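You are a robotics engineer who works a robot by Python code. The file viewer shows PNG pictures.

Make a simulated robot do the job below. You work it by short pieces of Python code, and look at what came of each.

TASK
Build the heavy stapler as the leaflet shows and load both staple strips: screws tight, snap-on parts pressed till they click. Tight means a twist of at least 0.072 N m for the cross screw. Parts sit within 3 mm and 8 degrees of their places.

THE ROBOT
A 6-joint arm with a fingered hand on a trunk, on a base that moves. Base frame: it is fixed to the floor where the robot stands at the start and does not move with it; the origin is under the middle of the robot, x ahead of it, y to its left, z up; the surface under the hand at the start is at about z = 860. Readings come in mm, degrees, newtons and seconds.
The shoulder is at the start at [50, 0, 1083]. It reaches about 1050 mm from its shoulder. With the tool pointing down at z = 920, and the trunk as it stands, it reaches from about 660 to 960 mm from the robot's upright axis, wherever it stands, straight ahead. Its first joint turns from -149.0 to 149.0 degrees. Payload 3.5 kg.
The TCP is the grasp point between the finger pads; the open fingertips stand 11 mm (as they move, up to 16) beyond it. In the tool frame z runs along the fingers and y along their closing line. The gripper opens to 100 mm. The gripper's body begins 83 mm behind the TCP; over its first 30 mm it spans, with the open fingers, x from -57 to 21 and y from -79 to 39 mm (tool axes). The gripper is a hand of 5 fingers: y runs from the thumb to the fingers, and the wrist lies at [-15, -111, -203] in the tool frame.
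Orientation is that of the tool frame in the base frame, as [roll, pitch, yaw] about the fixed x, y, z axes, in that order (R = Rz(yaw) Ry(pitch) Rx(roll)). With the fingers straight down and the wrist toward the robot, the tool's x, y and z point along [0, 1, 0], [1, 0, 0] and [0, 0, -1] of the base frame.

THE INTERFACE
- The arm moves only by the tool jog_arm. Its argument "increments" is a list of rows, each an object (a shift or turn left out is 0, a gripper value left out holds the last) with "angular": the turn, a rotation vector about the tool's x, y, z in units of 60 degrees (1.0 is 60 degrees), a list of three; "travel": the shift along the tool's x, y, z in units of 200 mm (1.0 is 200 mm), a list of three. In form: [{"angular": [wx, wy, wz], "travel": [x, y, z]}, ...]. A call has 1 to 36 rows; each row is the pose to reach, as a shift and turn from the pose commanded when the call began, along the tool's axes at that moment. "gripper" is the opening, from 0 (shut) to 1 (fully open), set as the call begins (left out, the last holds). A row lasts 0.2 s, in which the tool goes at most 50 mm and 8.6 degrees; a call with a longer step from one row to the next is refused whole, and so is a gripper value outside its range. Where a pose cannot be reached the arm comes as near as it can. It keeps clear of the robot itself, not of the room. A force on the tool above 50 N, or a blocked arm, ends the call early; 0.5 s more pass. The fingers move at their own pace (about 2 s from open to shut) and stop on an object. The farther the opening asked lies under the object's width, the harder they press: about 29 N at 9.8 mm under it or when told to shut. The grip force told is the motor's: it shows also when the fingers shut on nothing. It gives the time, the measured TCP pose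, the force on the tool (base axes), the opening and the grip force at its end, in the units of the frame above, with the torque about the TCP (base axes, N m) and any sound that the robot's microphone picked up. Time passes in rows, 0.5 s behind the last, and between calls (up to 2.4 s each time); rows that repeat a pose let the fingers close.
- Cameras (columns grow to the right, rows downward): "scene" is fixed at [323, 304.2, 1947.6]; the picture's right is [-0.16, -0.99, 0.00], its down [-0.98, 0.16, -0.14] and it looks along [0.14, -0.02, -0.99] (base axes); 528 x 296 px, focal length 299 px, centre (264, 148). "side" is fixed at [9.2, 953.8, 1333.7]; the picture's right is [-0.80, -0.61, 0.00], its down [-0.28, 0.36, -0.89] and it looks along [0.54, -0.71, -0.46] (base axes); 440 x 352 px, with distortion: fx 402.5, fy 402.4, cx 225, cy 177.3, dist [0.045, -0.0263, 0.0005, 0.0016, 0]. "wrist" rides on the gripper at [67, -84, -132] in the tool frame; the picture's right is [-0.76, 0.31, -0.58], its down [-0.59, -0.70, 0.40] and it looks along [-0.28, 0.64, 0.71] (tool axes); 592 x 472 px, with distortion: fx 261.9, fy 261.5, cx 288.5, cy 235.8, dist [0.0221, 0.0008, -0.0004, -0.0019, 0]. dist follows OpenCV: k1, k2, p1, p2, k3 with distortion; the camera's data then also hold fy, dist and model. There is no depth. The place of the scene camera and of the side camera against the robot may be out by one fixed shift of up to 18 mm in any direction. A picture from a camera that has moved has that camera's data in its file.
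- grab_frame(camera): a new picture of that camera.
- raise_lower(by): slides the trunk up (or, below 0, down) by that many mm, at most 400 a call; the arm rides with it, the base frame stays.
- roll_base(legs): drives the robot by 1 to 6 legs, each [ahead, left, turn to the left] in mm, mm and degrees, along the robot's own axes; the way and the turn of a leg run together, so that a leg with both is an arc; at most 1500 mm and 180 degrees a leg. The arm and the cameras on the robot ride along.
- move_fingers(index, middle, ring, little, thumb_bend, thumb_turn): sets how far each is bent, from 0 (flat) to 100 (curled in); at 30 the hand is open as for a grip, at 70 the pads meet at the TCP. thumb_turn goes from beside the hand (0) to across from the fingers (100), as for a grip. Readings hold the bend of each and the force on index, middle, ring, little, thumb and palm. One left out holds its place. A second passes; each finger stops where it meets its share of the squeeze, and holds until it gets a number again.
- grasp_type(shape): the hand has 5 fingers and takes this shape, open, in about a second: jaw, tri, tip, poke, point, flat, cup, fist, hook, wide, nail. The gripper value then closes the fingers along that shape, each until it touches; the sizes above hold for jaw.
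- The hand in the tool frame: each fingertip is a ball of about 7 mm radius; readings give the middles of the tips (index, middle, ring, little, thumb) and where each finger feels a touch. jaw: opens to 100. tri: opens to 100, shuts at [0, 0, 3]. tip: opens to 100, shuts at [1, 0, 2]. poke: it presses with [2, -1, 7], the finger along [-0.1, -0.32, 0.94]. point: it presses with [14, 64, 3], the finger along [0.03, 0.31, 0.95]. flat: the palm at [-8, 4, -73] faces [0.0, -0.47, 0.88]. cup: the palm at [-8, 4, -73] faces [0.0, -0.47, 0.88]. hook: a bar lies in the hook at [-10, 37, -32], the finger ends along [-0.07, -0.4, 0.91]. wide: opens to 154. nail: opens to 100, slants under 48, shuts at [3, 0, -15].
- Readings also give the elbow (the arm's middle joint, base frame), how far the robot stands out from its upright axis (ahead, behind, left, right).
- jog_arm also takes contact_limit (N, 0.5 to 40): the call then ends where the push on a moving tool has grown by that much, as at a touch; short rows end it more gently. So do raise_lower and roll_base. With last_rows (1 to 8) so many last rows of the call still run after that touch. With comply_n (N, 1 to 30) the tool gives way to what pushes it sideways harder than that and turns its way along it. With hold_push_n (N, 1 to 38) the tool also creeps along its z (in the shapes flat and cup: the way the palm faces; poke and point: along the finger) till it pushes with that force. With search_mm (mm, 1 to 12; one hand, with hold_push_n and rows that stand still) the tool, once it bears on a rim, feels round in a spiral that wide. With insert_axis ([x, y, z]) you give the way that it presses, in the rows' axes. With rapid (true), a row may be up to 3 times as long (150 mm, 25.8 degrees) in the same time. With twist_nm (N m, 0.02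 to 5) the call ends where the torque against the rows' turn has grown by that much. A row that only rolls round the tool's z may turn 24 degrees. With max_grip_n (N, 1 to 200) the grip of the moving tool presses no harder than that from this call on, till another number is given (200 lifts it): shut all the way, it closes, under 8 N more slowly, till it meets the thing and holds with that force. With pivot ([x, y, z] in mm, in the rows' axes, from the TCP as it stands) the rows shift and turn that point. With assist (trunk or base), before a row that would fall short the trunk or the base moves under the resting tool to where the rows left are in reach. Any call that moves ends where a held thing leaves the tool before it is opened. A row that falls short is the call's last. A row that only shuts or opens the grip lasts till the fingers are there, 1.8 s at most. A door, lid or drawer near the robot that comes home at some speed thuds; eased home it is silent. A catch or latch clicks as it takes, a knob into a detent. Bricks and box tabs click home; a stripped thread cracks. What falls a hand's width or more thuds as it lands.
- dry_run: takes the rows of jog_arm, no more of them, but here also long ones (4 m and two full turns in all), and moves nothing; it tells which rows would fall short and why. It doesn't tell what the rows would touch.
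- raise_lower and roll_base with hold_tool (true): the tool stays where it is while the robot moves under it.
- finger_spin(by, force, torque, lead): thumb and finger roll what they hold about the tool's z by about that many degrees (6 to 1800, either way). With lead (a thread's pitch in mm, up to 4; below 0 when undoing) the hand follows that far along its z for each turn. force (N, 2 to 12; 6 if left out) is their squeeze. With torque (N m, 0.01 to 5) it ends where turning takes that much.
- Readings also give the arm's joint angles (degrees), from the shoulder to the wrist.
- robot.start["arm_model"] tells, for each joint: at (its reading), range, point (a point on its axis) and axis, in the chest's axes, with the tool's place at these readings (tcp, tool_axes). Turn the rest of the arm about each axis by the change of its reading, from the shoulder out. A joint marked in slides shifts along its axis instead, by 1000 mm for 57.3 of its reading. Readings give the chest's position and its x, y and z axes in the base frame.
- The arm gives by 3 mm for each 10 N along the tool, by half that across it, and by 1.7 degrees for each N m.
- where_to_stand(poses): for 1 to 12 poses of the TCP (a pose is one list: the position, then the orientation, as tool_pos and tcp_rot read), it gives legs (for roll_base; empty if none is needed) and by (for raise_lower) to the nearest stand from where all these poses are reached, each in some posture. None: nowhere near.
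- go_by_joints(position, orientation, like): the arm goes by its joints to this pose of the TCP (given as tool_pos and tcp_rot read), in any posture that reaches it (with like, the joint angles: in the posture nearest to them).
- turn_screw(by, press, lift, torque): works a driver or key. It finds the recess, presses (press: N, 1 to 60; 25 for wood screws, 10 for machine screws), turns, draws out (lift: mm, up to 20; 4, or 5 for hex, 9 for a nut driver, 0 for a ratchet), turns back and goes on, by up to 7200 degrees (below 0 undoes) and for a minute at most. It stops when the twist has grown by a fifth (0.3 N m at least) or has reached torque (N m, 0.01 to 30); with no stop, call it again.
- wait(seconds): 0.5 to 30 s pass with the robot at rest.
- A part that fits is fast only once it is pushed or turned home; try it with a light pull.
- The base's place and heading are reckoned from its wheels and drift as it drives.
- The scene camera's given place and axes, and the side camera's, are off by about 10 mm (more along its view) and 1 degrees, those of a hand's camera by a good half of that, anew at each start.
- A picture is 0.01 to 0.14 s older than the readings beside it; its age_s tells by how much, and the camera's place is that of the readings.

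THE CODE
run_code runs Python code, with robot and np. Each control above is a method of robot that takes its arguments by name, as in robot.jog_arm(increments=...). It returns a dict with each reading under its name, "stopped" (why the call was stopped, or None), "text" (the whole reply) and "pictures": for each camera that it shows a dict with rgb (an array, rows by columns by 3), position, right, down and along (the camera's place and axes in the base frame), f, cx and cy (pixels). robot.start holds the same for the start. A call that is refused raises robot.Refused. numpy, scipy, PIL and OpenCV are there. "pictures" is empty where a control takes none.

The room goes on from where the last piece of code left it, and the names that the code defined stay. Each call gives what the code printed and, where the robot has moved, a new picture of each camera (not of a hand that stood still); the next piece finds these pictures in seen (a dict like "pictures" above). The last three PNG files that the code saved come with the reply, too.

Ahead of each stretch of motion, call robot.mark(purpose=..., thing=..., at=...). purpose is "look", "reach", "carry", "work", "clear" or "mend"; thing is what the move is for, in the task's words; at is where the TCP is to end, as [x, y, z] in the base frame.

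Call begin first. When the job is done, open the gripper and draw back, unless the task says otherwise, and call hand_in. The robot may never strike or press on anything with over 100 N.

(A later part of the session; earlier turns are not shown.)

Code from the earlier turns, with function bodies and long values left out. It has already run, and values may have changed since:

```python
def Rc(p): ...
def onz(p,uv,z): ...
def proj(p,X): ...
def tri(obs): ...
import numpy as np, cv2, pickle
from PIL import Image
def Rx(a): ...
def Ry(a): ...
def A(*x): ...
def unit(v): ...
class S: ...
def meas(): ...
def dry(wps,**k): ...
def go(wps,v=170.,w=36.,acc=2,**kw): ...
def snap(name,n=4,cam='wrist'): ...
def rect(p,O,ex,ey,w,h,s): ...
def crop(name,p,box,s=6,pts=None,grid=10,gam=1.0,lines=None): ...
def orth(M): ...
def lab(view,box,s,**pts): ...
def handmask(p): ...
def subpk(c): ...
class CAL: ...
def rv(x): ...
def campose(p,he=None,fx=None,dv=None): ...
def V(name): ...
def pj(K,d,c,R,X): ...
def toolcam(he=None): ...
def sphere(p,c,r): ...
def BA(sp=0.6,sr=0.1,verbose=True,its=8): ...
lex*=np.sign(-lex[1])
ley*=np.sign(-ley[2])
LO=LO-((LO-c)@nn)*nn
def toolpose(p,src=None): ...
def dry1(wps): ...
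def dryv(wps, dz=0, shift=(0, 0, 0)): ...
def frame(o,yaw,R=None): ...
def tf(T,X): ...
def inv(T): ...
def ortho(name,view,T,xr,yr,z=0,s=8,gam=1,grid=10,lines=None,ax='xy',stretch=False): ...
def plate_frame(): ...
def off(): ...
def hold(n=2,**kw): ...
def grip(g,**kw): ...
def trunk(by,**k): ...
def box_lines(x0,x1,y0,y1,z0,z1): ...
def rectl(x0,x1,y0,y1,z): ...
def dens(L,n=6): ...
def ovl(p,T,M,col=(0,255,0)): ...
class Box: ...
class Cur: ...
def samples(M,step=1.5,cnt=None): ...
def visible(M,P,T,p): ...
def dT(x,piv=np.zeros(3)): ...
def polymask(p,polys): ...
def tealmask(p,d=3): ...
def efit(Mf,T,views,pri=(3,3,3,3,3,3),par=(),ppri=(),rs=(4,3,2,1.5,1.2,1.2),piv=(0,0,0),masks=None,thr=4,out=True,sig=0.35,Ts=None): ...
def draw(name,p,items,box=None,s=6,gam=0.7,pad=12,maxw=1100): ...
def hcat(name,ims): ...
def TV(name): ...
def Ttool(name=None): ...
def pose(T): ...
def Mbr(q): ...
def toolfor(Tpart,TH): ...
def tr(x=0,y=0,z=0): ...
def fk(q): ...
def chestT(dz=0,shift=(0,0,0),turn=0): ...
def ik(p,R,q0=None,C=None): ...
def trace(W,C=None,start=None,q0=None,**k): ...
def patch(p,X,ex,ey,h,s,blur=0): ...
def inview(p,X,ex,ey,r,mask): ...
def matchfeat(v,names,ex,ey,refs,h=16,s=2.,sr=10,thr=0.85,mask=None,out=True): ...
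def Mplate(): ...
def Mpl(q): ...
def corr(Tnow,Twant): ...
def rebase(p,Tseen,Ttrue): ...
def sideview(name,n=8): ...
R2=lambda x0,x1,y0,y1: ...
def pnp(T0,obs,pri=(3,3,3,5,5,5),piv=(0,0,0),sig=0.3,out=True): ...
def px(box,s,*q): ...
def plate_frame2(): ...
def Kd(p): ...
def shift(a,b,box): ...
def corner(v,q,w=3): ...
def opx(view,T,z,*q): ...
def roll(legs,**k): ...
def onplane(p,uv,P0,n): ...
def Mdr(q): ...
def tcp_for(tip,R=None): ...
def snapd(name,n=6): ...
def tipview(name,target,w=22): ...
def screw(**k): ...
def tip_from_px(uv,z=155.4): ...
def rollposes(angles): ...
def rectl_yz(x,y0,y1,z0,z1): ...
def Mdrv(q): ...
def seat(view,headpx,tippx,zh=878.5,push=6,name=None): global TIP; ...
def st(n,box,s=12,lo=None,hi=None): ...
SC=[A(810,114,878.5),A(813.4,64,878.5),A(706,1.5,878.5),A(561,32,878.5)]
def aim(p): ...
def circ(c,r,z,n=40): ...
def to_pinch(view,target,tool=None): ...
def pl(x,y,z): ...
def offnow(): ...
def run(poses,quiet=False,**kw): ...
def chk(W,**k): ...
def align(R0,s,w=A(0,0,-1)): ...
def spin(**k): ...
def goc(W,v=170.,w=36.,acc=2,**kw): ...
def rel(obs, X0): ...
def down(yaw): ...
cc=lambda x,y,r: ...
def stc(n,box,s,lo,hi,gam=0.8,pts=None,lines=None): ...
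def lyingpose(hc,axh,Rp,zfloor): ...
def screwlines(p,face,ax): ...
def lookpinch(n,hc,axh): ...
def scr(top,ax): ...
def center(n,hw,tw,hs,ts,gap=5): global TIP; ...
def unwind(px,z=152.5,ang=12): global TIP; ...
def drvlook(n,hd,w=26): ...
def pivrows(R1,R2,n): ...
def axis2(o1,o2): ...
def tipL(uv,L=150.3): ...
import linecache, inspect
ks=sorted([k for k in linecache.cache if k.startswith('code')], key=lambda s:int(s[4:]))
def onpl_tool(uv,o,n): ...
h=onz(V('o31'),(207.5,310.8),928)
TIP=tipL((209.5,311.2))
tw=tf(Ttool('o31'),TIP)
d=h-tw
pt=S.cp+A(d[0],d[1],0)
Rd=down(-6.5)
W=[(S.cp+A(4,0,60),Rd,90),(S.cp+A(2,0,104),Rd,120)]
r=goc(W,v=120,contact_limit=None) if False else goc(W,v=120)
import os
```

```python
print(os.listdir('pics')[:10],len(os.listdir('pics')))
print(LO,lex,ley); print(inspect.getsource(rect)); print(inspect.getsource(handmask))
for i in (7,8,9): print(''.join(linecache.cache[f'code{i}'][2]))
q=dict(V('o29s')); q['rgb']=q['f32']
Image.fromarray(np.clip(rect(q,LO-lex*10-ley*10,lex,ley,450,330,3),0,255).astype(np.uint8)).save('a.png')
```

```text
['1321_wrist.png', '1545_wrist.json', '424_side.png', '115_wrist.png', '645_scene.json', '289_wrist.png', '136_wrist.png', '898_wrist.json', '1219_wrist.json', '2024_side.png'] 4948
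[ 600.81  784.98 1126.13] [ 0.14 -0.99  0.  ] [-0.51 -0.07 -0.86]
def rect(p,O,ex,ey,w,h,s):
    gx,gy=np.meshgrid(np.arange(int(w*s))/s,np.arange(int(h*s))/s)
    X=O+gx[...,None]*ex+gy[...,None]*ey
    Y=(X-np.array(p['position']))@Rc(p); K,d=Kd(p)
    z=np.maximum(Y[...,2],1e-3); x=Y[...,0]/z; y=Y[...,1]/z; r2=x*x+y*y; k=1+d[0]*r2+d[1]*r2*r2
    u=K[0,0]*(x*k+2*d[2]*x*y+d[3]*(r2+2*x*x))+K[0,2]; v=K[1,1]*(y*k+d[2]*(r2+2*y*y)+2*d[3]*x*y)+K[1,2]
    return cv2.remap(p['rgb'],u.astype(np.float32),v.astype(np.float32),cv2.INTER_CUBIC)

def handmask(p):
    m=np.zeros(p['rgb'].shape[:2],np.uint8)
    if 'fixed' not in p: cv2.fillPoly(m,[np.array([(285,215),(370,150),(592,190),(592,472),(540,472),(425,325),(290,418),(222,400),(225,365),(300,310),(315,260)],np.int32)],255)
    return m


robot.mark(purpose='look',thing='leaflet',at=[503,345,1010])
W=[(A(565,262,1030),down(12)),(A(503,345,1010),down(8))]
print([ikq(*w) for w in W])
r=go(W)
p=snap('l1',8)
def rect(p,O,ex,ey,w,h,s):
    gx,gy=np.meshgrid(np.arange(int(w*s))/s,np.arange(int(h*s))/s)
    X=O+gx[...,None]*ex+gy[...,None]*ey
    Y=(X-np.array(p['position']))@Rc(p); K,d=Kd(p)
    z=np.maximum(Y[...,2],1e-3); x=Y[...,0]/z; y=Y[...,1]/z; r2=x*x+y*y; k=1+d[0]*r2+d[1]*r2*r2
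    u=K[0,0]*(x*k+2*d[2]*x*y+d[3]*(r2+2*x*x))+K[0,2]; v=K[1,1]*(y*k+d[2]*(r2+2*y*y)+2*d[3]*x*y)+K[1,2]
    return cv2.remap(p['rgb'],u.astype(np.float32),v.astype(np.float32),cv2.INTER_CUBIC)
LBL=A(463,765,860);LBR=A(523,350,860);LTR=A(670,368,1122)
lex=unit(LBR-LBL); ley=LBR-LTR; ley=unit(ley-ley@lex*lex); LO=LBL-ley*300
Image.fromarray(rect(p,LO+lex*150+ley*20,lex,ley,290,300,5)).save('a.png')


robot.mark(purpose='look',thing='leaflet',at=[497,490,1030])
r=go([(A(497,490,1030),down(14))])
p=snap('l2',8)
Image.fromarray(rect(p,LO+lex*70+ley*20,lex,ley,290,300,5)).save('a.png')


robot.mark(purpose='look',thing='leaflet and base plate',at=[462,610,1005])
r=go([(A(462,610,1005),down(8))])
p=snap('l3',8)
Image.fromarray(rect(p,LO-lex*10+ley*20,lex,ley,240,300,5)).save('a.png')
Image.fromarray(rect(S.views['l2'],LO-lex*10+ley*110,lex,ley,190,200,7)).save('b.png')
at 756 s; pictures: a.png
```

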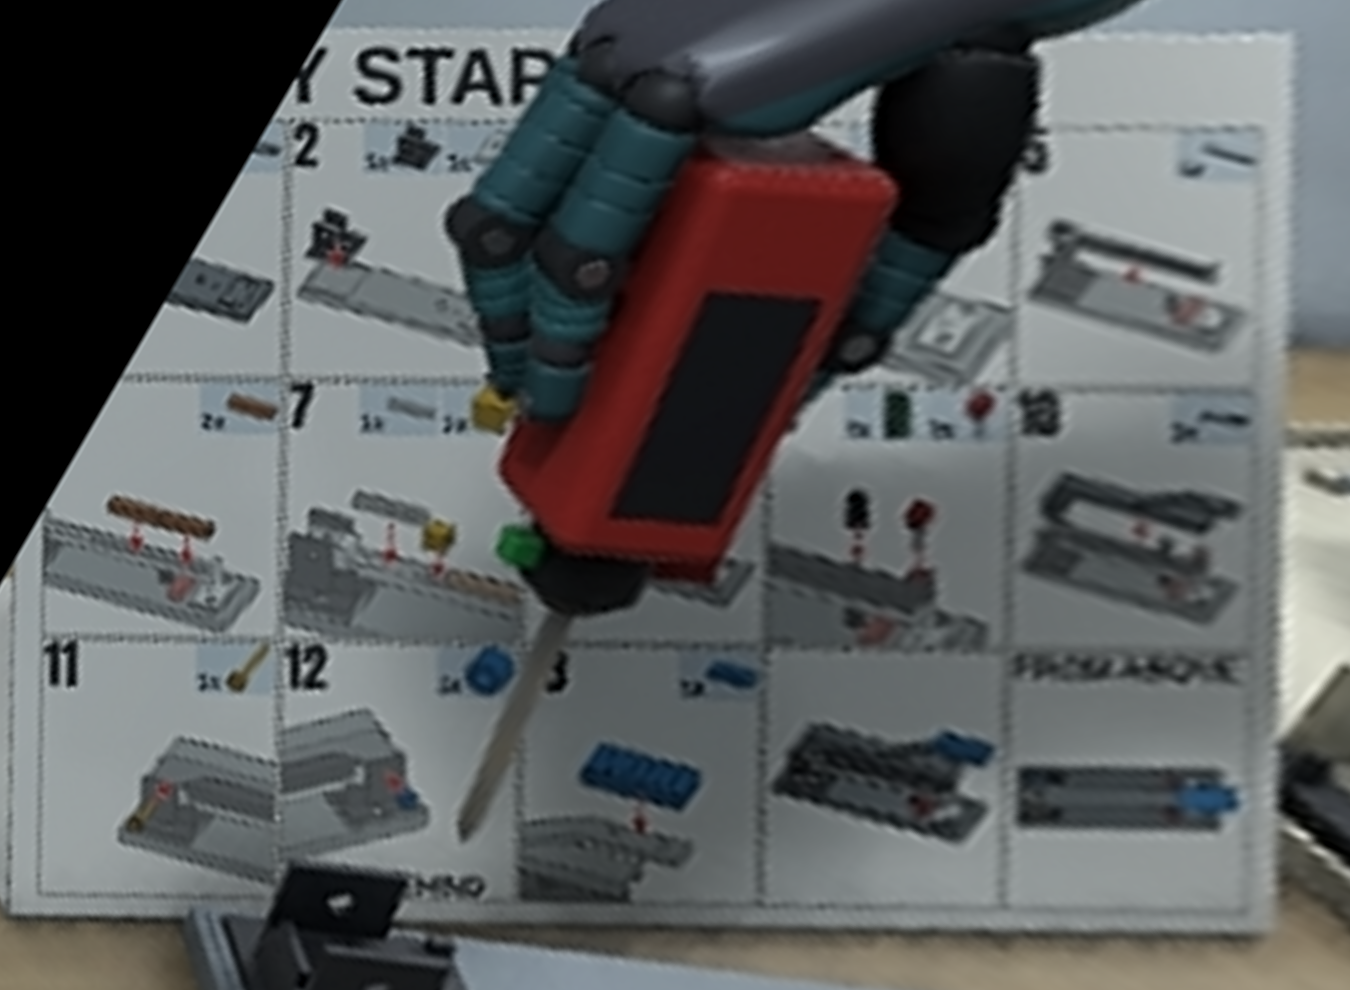

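```python
def panelbox(i):
    c=(i-1)%5; r_=(i-1)//5; return 3+81*c,30+87*r_
def bestviews(i,top=3):
    x0,y0=panelbox(i); out=[]
    pts=np.array([LO+lex*(x0+a)+ley*(y0+b) for a in(5,40,76) for b in(25,50,82)])
    for n in S.views:
        if 'fixed' in S.views[n]: continue
        try: p=V(n)
        except Exception: continue
        Y=(pts-np.array(p['position']))@Rc(p)
        if (Y[:,2]<20).any(): continue
        u=proj(p,pts)
        if (u<0).any() or (u[:,0]>590).any() or (u[:,1]>470).any(): continue
        m=handmask(p)
        if m[u[:,1].astype(int),u[:,0].astype(int)].sum()>255: continue
        J=np.c_[(u[7]-u[1])/71,(u[5]-u[3])/57]; out.append((np.linalg.svd(J)[1][1],n))
    return sorted(out)[::-1][:top]
def panel(i,n,s=9):
    x0,y0=panelbox(i); q=dict(V(n)); q['rgb']=q['f32']; im=rect(q,LO+lex*(x0-4)+ley*(y0-2),lex,ley,89,92,s)
    hi=np.percentile(im,97); return (255*np.clip(im/hi,0,1)**0.8).astype(np.uint8)
BV={i:bestviews(i) for i in range(4,16)}
for i in BV: print(i,[(round(a,2),b) for a,b in BV[i]])
hcat('a.png',[panel(i,BV[i][0][1]) for i in(4,5) if BV[i]]); hcat('b.png',[panel(i,BV[i][0][1]) for i in(6,7) if BV[i]]); hcat('c.png',[panel(i,BV[i][0][1]) for i in(14,15) if BV[i]])
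```

```text
4 [(np.float64(1.01), 'o7'), (np.float64(1.0), 'o6'), (np.float64(1.0), 'o5')]
5 [(np.float64(0.97), 'd0')]
6 [(np.float64(1.53), 'k2'), (np.float64(1.45), 'k1'), (np.float64(1.05), 'o16')]
7 [(np.float64(1.25), 'k4'), (np.float64(1.2), 'l9'), (np.float64(1.14), 'o6')]
8 [(np.float64(1.38), 'l8'), (np.float64(1.38), 'l7'), (np.float64(1.35), 'l9')]
9 [(np.float64(1.39), 'i4'), (np.float64(1.33), 'i6'), (np.float64(1.27), 'h14')]
10 [(np.float64(1.43), 'h8'), (np.float64(1.31), 'h3'), (np.float64(1.18), 'g8')]
11 [(np.float64(1.29), 'm3'), (np.float64(1.28), 'm2'), (np.float64(1.18), 'm4')]
12 [(np.float64(1.27), 'l15'), (np.float64(1.27), 'l17'), (np.float64(1.27), 'l16')]
13 [(np.float64(1.5), 'g7'), (np.float64(1.5), 'g6'), (np.float64(1.42), 'i5')]
14 [(np.float64(1.39), 'h3'), (np.float64(1.29), 'g7'), (np.float64(1.29), 'g6')]
15 [(np.float64(1.09), 'a7'), (np.float64(1.09), 'a6'), (np.float64(1.0), 'a5')]
at 756 s; pictures: a.png, b.png, c.png
```

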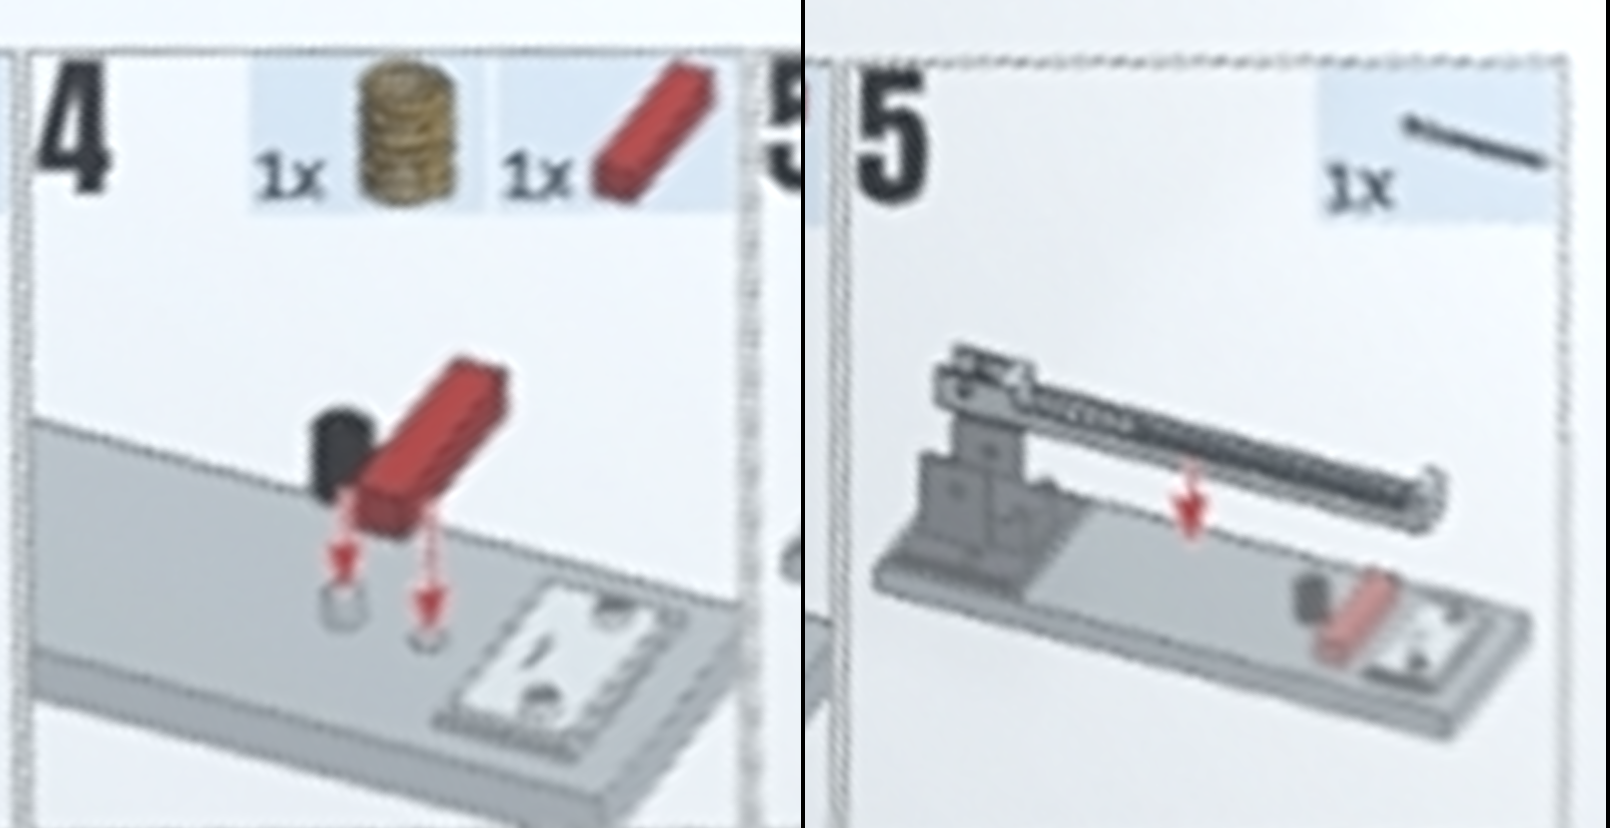

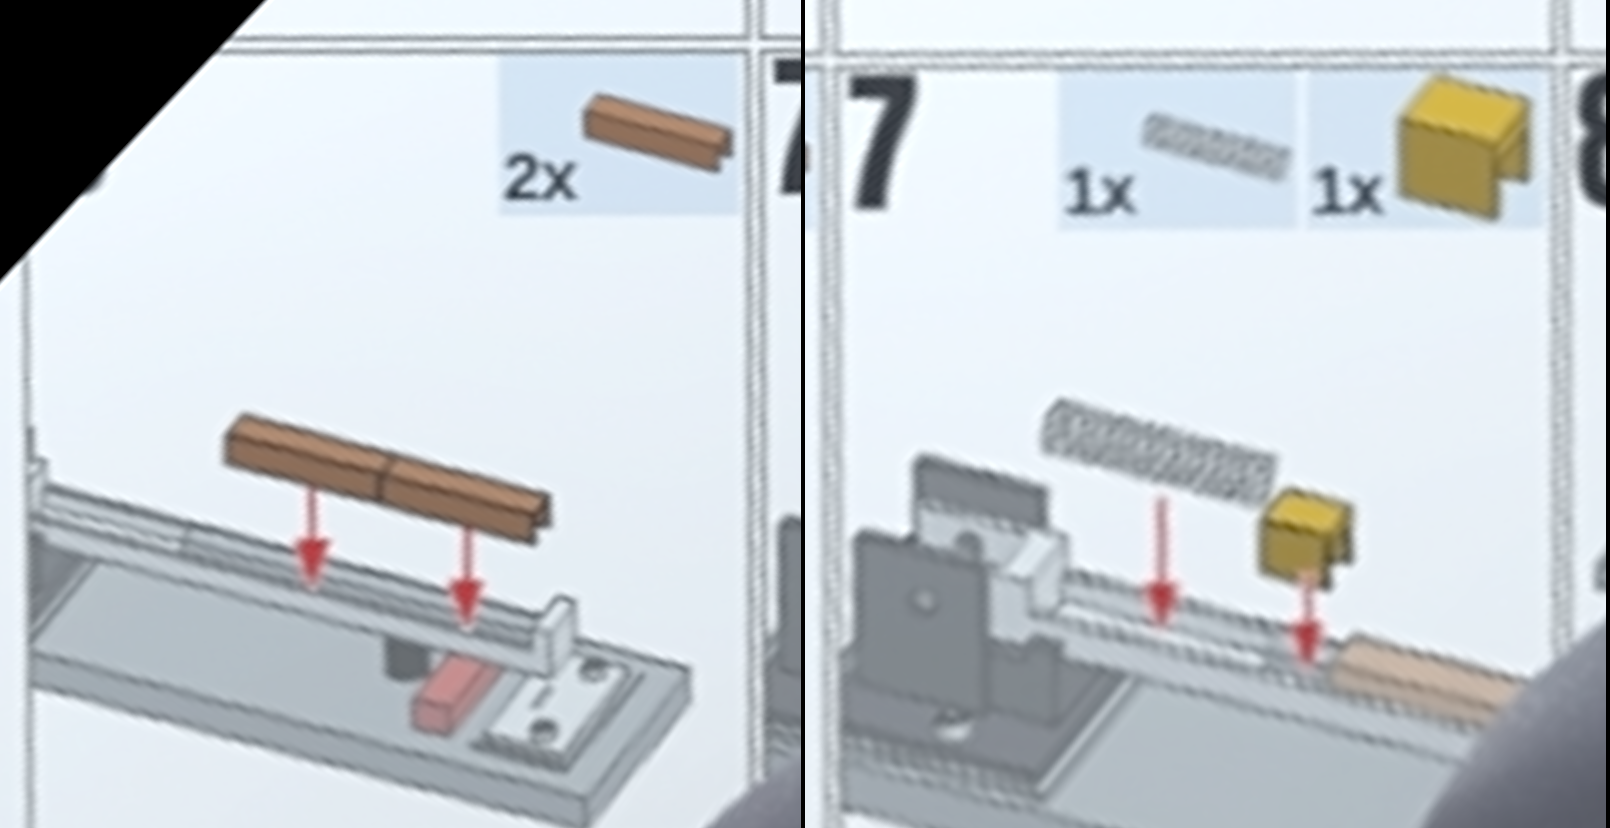

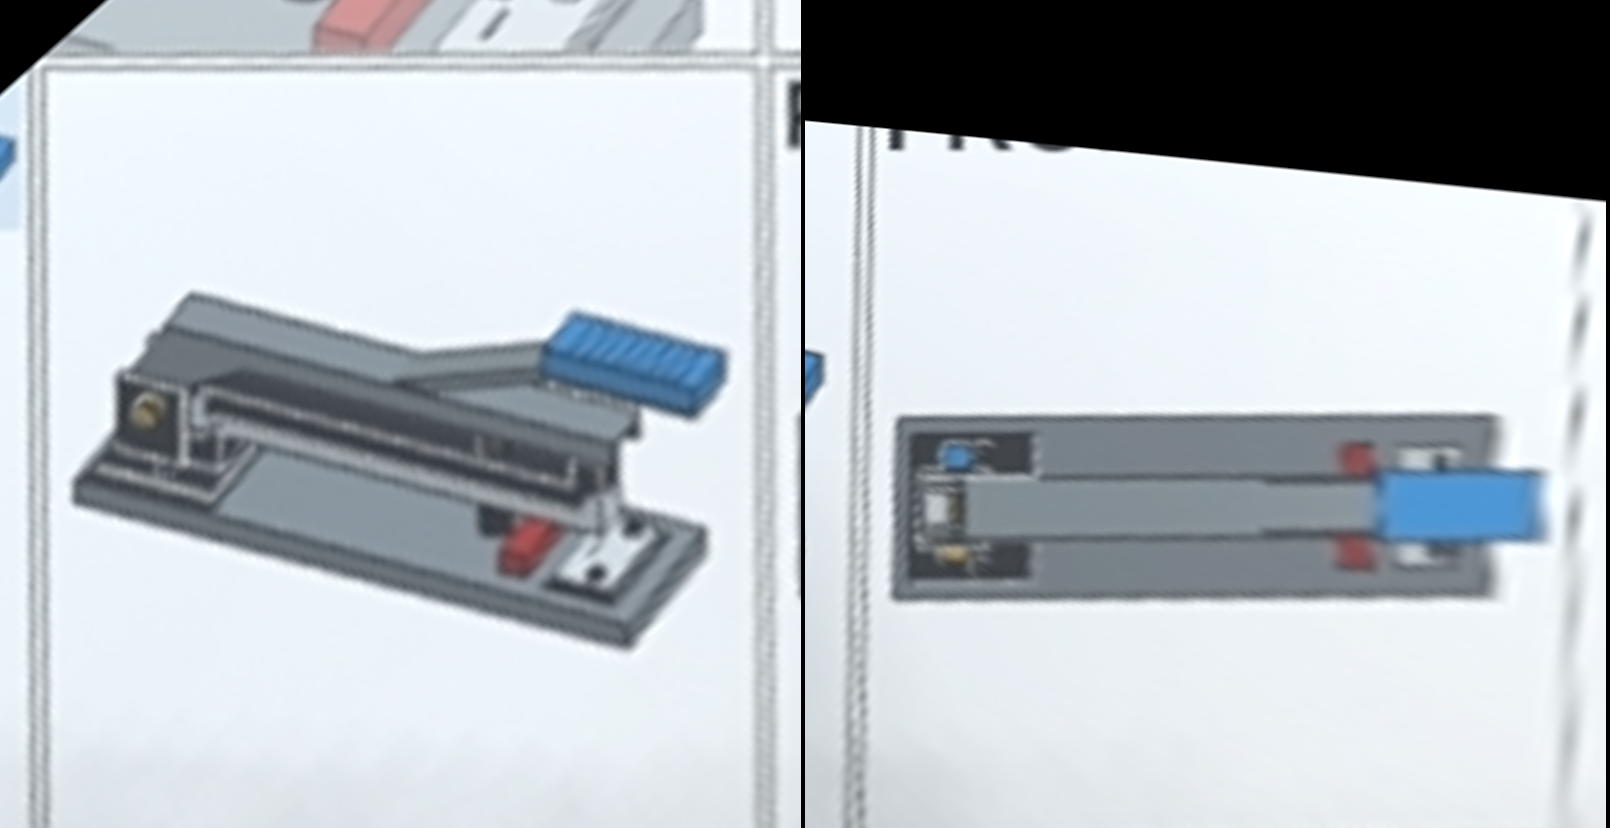

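```python
def seeing(X,top=6,marg=12,names=None):
    out=[]; X=np.array(X,float)
    for n in names or S.views:
        if 'fixed' in S.views[n]: continue
        try: p=V(n)
        except Exception: continue
        Y=(X-np.array(p['position']))@Rc(p)
        if Y[2]<20 or np.hypot(Y[0],Y[1])/Y[2]>1.5: continue
        u=proj(p,X)
        if (u<marg).any() or u[0]>591-marg or u[1]>471-marg: continue
        if handmask(p)[int(u[1]),int(u[0])]: continue
        out.append((round(Y[2]),n,(unit(X-np.array(p['position']))).round(2).tolist()))
    return sorted(out)[:top]
def look(n,X,h=25,px=560,gam=0.9,pts=None,lines=None,lo=0,hi=255):
    p=V(n); u=proj(p,X); z=((np.array(X)-np.array(p['position']))@Rc(p))[2]; w=int(max(8,h*p['f']/z)); c=np.round(u).astype(int)
    H,Wd=p['f32'].shape[:2]; x0=int(np.clip(c[0]-w,0,max(0,Wd-2*w))); y0=int(np.clip(c[1]-w,0,max(0,H-2*w)))
    return stc(n,(x0,y0,x0+2*w,y0+2*w),max(2,int(px/(2*w))),lo,hi,gam=gam,pts=[u]+([proj(p,q_) for q_ in pts] if pts is not None else []),lines=[proj(p,np.array(l)) for l in lines] if lines is not None else None)
GS=A(851,30,880); RB=A(420,137,875)
a=seeing(GS,8); print(a); b=seeing(RB,8); print(b)
hcat('a.png',[look(n,GS,28) for _,n,_ in a[:3]]); hcat('b.png',[look(n,RB,45) for _,n,_ in b[:3]])
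```

```text
[(215, 'n1', [0.34, -0.63, -0.7]), (235, 'j2', [0.88, -0.15, -0.46]), (256, 'a1', [0.91, 0.03, -0.41]), (256, 'a4', [0.91, 0.03, -0.41]), (264, 'j1', [0.85, -0.08, -0.52]), (271, 'j3', [0.79, -0.14, -0.59]), (286, 't1', [0.7, 0.08, -0.71]), (334, 'e14', [0.06, -0.56, -0.83])]
[(332, 'h10', [0.37, -0.93, -0.06]), (333, 'h12', [0.37, -0.93, -0.05]), (333, 'h9', [0.37, -0.93, -0.08]), (334, 'h11', [0.37, -0.93, -0.05]), (361, 'a7', [-0.11, -0.94, -0.31]), (364, 'a6', [-0.1, -0.94, -0.32]), (370, 'o13', [0.24, -0.75, -0.62]), (374, 'o6', [0.16, -0.77, -0.61])]
at 756 s; pictures: a.png, b.png
```

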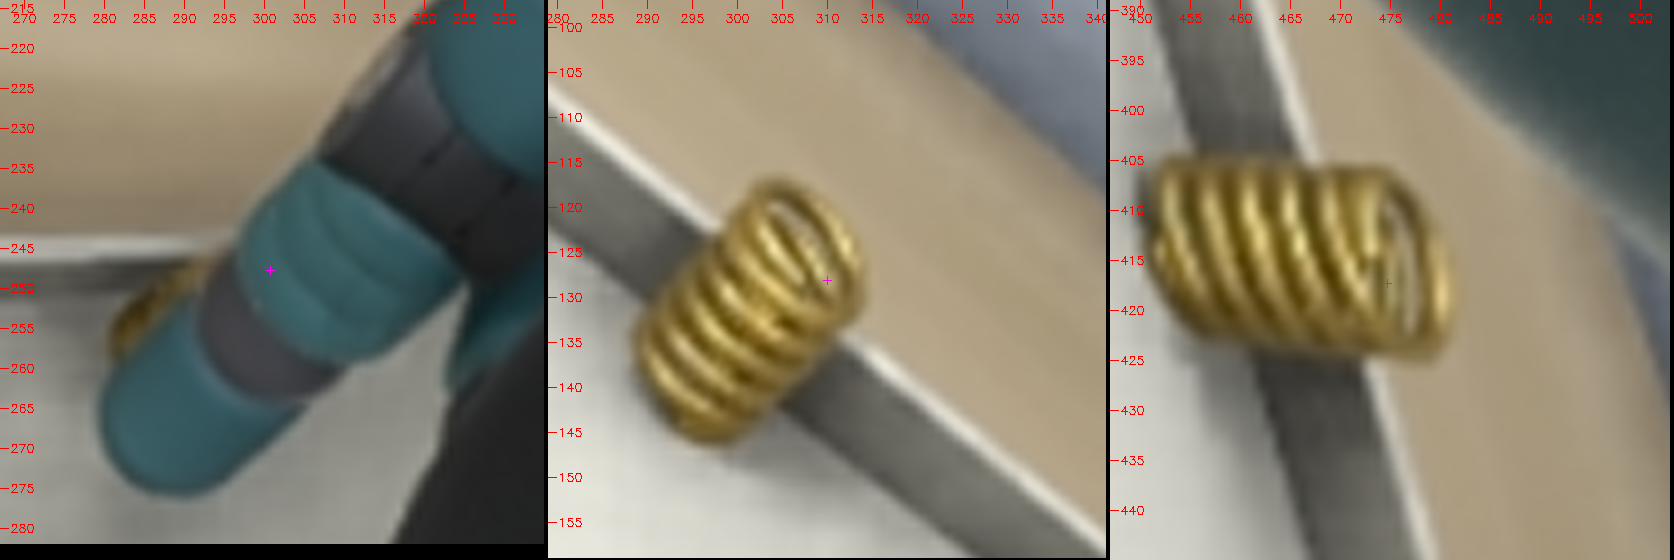

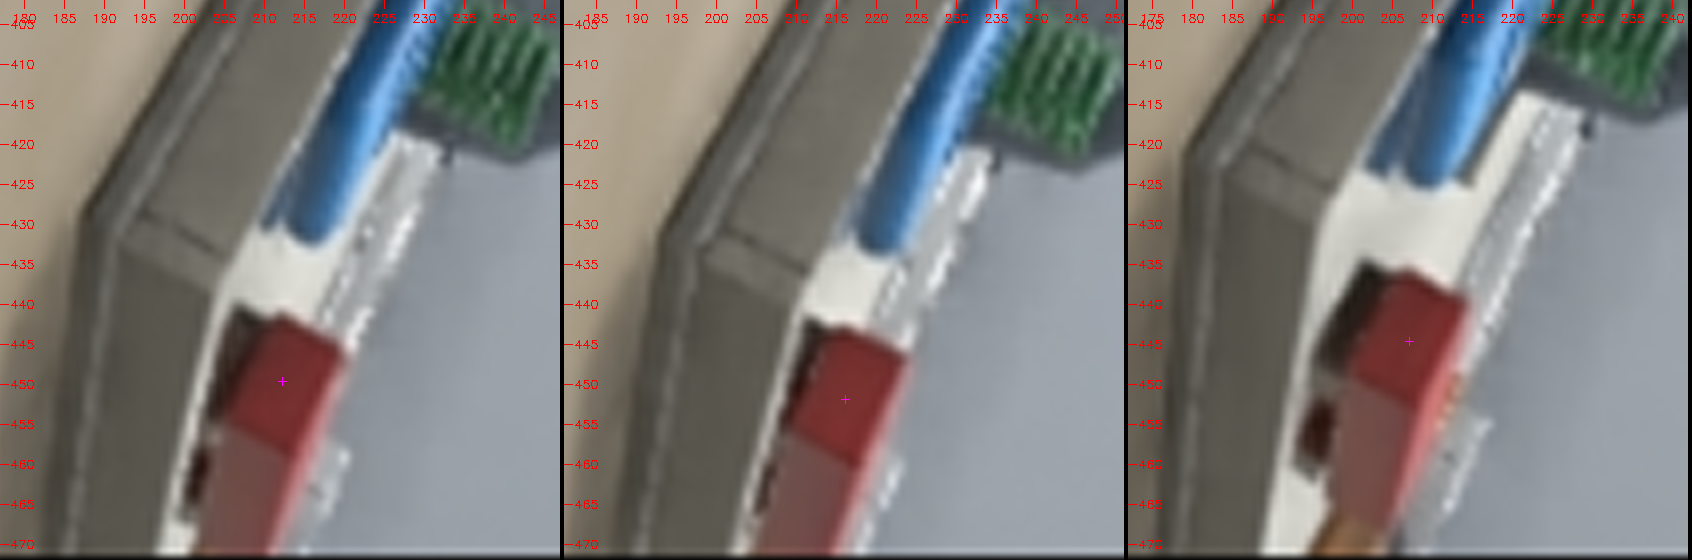

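```python
hcat('a.png',[look(n,GS,24,px=440) for n in('j3','t1','e14','o32')])
q=snap('o33c',10,'scene'); q['fixed']='scene'
TT=frame(A(0,0,0),6.7); print(tf(inv(TT),A(420,137,0)))
ortho('b.png','o33c',frame(A(0,0,0),-90),(-420,120),(360,900),z=872,s=2.6,grid=50)
```

```text
[433.12  87.06   0.  ]
at 756 s; pictures: a.png, b.png
```

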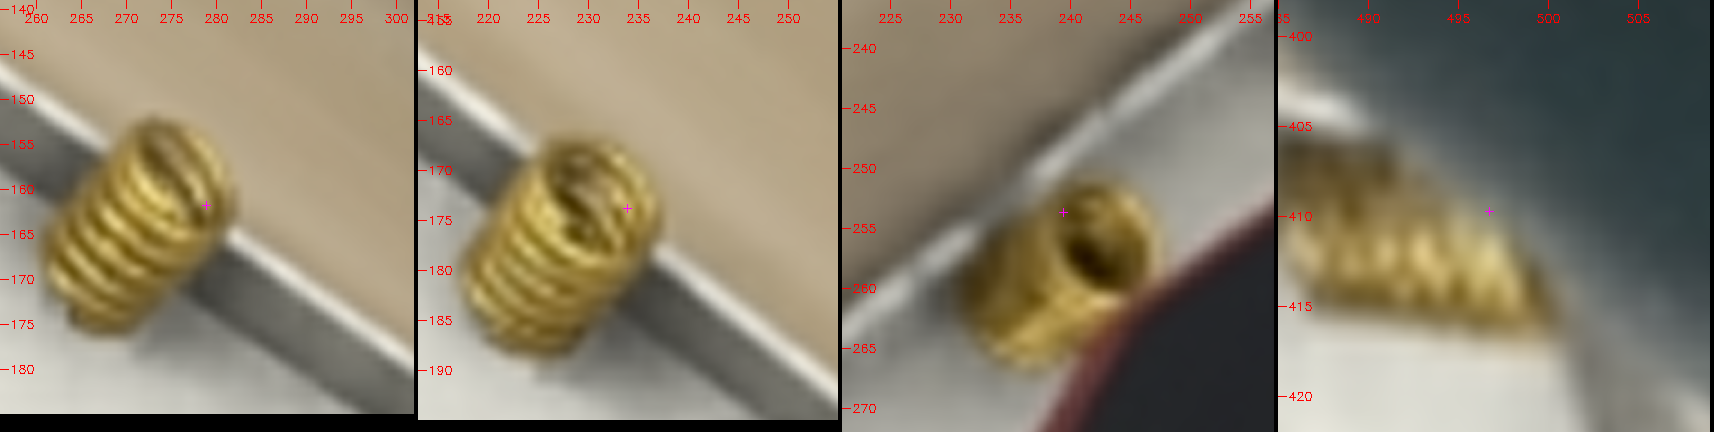

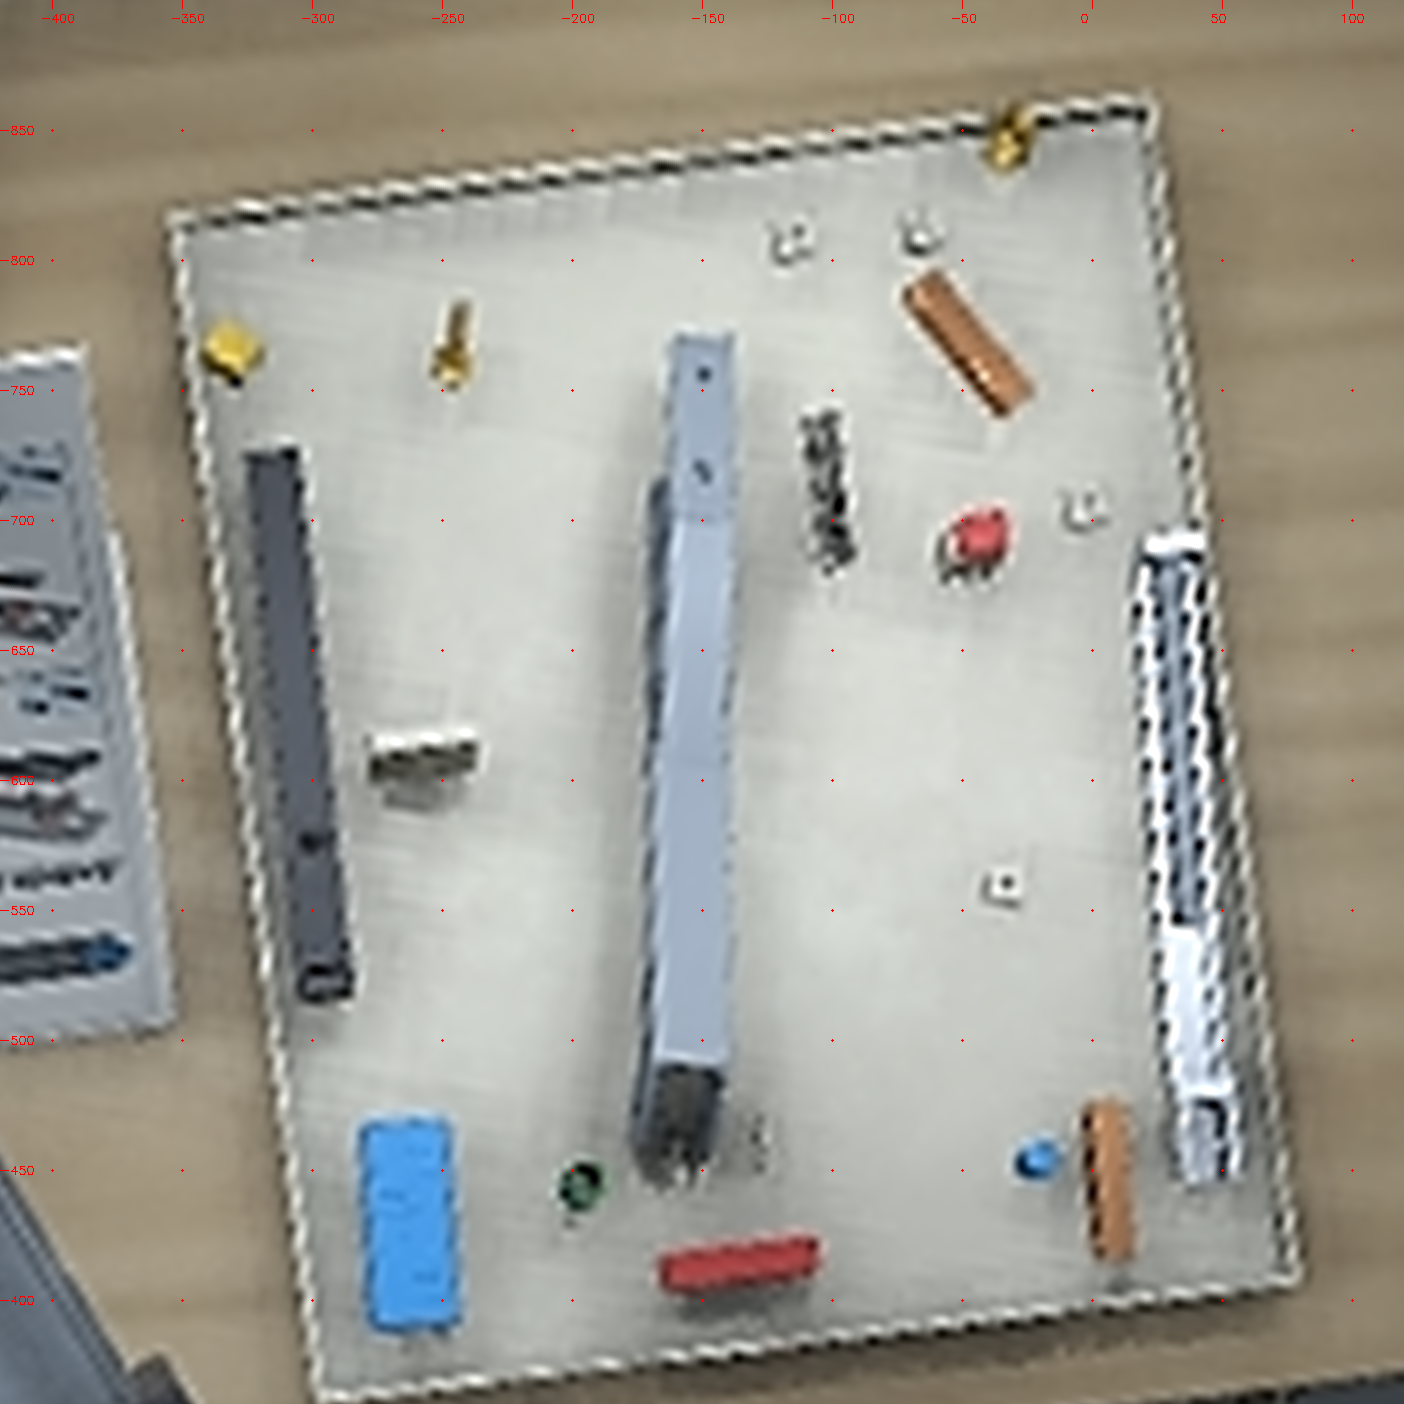

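```python
X,e=tri([(V('j2'),(307.7,125)),(V('j3'),(275.3,159)),(V('t1'),(231,173)),(V('e14'),(242.8,256)),(V('a1'),(476.5,415.5))]); print(X,e)
GS=X.copy()
for zr in (876,880): print(zr,onz(V('j2'),[(279,109),(330,146)],zr),onz(V('e14'),[(221,263),(254,237.5)],zr))
def cyl(c,r,z0,z1,n=24): 
    t=np.linspace(0,2*np.pi,n+1); return [np.c_[c[0]+r*np.cos(t),c[1]+r*np.sin(t),t*0+z] for z in(z0,z1)]
hcat('a.png',[look(n,GS-A(0,0,9),24,px=520,lines=cyl(GS,7.7,866.5,GS[2])) for n in('j2','t1','e14')])
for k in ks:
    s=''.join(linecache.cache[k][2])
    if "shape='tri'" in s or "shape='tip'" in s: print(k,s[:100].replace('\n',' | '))
print(robot.start['text'][-1500:] if 'text' in robot.start else robot.start.keys())
```

```text
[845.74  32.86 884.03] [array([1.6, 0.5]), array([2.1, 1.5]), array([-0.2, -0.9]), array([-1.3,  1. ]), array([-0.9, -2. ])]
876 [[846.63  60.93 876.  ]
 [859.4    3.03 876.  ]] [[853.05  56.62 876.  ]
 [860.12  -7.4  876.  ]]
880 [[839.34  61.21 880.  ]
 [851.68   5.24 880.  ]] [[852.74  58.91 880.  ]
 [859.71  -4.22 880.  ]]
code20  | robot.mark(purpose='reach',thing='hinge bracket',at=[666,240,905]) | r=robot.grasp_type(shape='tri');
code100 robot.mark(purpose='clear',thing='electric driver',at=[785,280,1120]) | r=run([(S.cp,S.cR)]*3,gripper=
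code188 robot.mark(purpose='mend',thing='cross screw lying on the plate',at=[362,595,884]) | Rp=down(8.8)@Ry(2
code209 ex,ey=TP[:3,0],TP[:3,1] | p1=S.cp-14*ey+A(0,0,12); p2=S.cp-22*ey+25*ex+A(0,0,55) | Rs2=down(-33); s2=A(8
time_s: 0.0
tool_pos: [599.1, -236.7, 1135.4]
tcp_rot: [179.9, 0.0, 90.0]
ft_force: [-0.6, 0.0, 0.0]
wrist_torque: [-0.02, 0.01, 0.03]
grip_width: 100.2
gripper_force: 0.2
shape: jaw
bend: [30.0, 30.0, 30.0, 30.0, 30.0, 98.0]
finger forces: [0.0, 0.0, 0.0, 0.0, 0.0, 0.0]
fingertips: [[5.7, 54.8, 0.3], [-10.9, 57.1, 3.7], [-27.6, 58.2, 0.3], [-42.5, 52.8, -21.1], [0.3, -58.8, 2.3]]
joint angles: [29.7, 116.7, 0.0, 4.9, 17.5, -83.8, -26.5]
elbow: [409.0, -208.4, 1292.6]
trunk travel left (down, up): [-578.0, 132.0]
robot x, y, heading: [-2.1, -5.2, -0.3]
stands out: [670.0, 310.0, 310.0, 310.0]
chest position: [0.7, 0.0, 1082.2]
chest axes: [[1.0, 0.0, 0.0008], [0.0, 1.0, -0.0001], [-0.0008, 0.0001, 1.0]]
at 756 s; pictures: a.png
```

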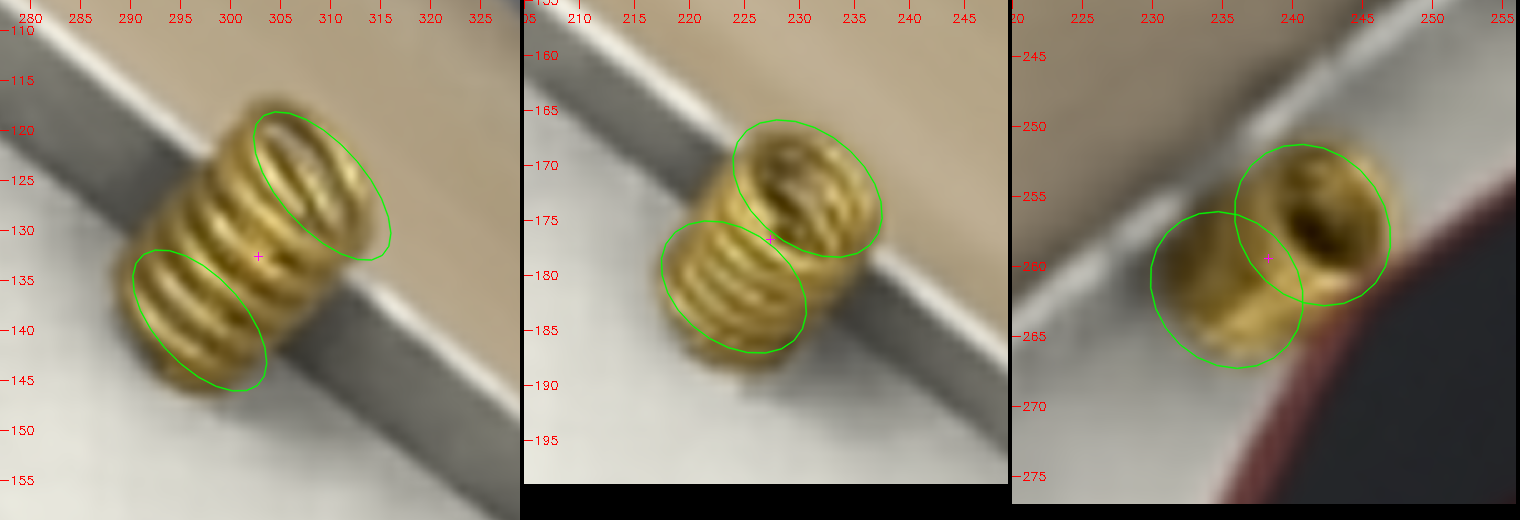

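```python
robot.mark(purpose='reach',thing='gold spring',at=[845,33,885])
r=robot.grasp_type(shape='tri'); S.last=r; print(r['fingertips'])
OFF=A(3.5,2,-3); Rg=down(6.7)
W=[(A(788,540,1130),None),(A(805,300,1100),down(0)),(aim(A(838,60,965)),Rg),(aim(A(843,35,915)),Rg,90)]
trace(W,q0=np.array(S.last['joint angles']))
r=goc(W,v=200,gripper=0.32); print(r['fingertips'])
snapd('p1',8)
hcat('a.png',[look('p1',GS-A(0,0,5),35,px=900,lines=cyl(GS,7.5,866,GS[2]))])
```

```text
[[8.9, 54.7, -0.1], [-8.1, 56.5, 4.4], [-24.0, -16.7, -37.8], [-34.7, -13.1, -40.5], [-0.3, -56.0, 3.0]]
n 23 min [-30.7  85.1   0.   11.7 -22.5 -71.4 -28.5] max [ 15.3 101.4   0.   17.3  16.8 -51.4  38.9] end [ 15.3  85.1   0.   14.6  16.8 -51.4 -28.5] bad []
t 761.7 pos [839.8, 35.0, 912.0] rot [-179.8, 0.0, 96.5] F [-0.4, 0.9, -0.8] T [-0.02, 0.03, -0.02] w 33.4 gf 0.1 stop None
    joints allow a turn about the tool's z of: [100.0, -50.0]
    meas-cmd [ 1.5  2.2 -6. ] [-0.02  0.2  -0.2 ] q [15.0, 84.7, 0.0, 14.7, 16.5, -51.0, -28.0] chest z 1182.8
[[8.6, 22.1, 3.0], [-8.7, 23.2, 4.4], [-23.1, -17.4, -40.5], [-33.5, -16.1, -47.8], [-0.5, -24.1, 3.0]]
at 762 s; pictures: scene, wrist, side, a.png
```

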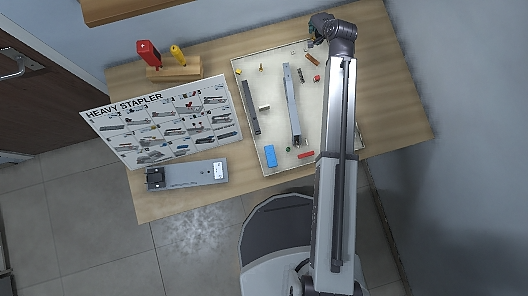

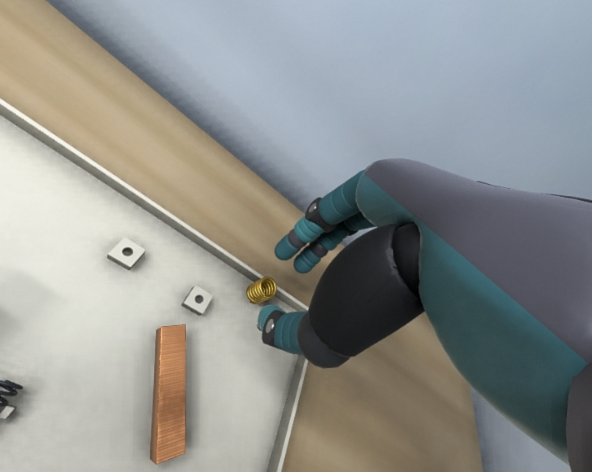

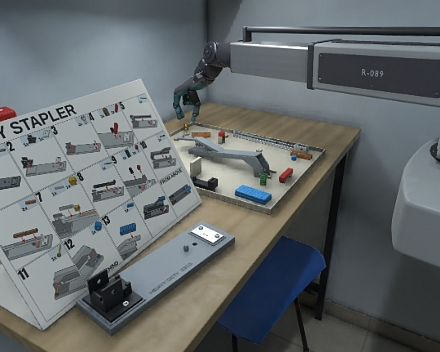

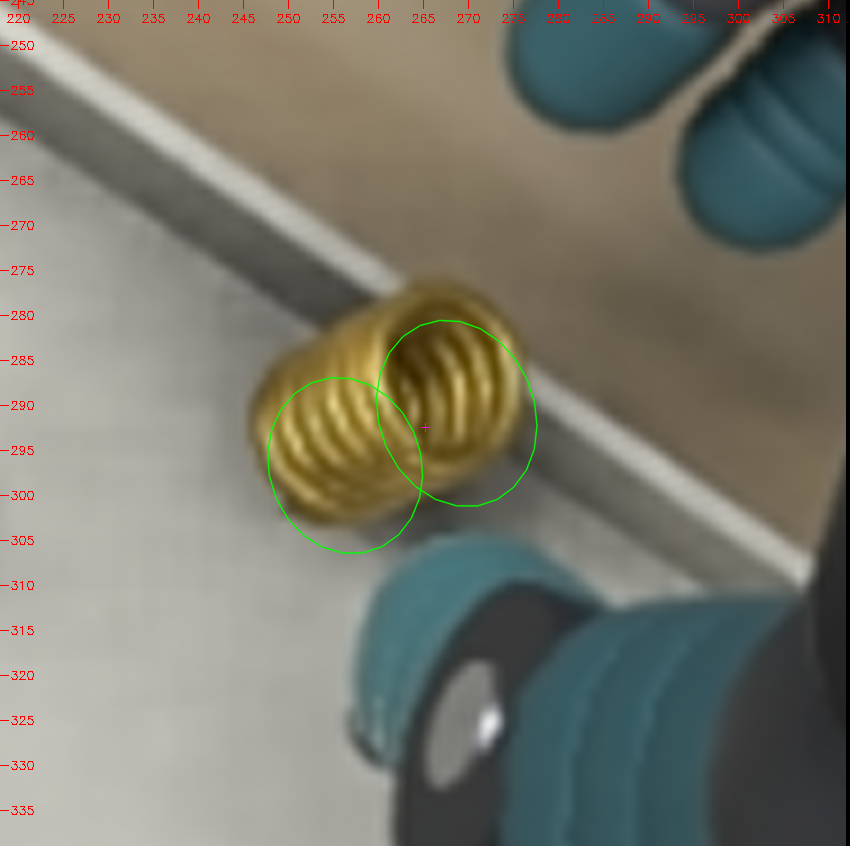

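```python
p=V('p1')
for z in (884,886,888): print(z,onz(p,(267.2,286.8),z))
for z in (865,866.5,868): print(z,onz(p,(254.3,293),z))
print('blocks',onz(p,(127.5,251),872),onz(p,(199,298.5),872),SC)
TTf=frame(A(0,0,0),6.7)
for uv,z in (((230,262.7),866),((230,256.8),874),((230,256.8),876),((230,254.2),874),((230,254.2),876)): print(uv,z,tf(inv(TTf),onz(p,uv,z)))
print(tf(inv(TTf),onz(p,(267.2,286.8),886)))
print(tf(inv(Ttool('p1')),onz(p,(267.2,286.8),886)), Ttool('p1')[:3,3],meas()[0])
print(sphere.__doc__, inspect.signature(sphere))
```

```text
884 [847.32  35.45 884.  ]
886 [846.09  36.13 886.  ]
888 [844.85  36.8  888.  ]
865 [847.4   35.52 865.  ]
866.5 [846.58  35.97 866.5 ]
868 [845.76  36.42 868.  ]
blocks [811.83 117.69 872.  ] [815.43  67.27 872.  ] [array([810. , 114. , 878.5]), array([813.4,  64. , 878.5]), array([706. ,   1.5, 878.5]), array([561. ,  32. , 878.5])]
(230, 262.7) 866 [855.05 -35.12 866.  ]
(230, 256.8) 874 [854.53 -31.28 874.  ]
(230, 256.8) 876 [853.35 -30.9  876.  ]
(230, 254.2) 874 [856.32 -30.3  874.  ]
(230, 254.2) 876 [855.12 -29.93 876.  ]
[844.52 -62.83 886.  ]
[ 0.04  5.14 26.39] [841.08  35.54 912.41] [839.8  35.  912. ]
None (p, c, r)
at 762 s; pictures: none, as the robot has not moved
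```

```python
def delta(name,Rnew,ptool,Xw):
    # commanded position that puts tool point ptool at Xw (as seen in view name), with commanded rotation Rnew
    v=S.views[name]; T=Ttool(name); dR=T[:3,:3]@v['cR'].T
    return np.array(Xw)-dR@Rnew@np.array(ptool)-(T[:3,3]-v['cp'])
GS=A(846.4,36.0,885.5); Rg2=Rg@Ry(-4.5)@Rx(-1.5); HS=A(0,1.5,3.7)
pt=delta('p1',Rg2,HS,A(GS[0],GS[1],881.4)); print(pt)
r=go([(pt+A(0,0,10),Rg2,40),(pt,None,20)],acc=1,contact_limit=2.5)
snapd('p2',4)
hcat('a.png',[look('p2',GS-A(0,0,5),30,px=800,lines=cyl(GS,7.7,866.5,GS[2]))]); print(tf(inv(Ttool('p2')),A(GS[0],GS[1],881.4)))
```

```text
[842.01  33.37 890.64]
t 763.5 pos [843.0, 36.6, 884.0] rot [178.6, 4.1, 96.6] F [-0.4, 0.3, -0.1] T [0.0, -0.03, 0.01] w 33.4 gf 0.1 stop None
    joints allow a turn about the tool's z of: [100.0, -50.0]
    meas-cmd [ 0.99  3.23 -6.64] [ 0.39  0.15 -0.11] q [14.0, 82.3, 0.0, 14.5, 13.3, -45.5, -28.1] chest z 1182.8
[-0.74  2.28  2.61]
at 763 s; pictures: scene, wrist, side, a.png
```

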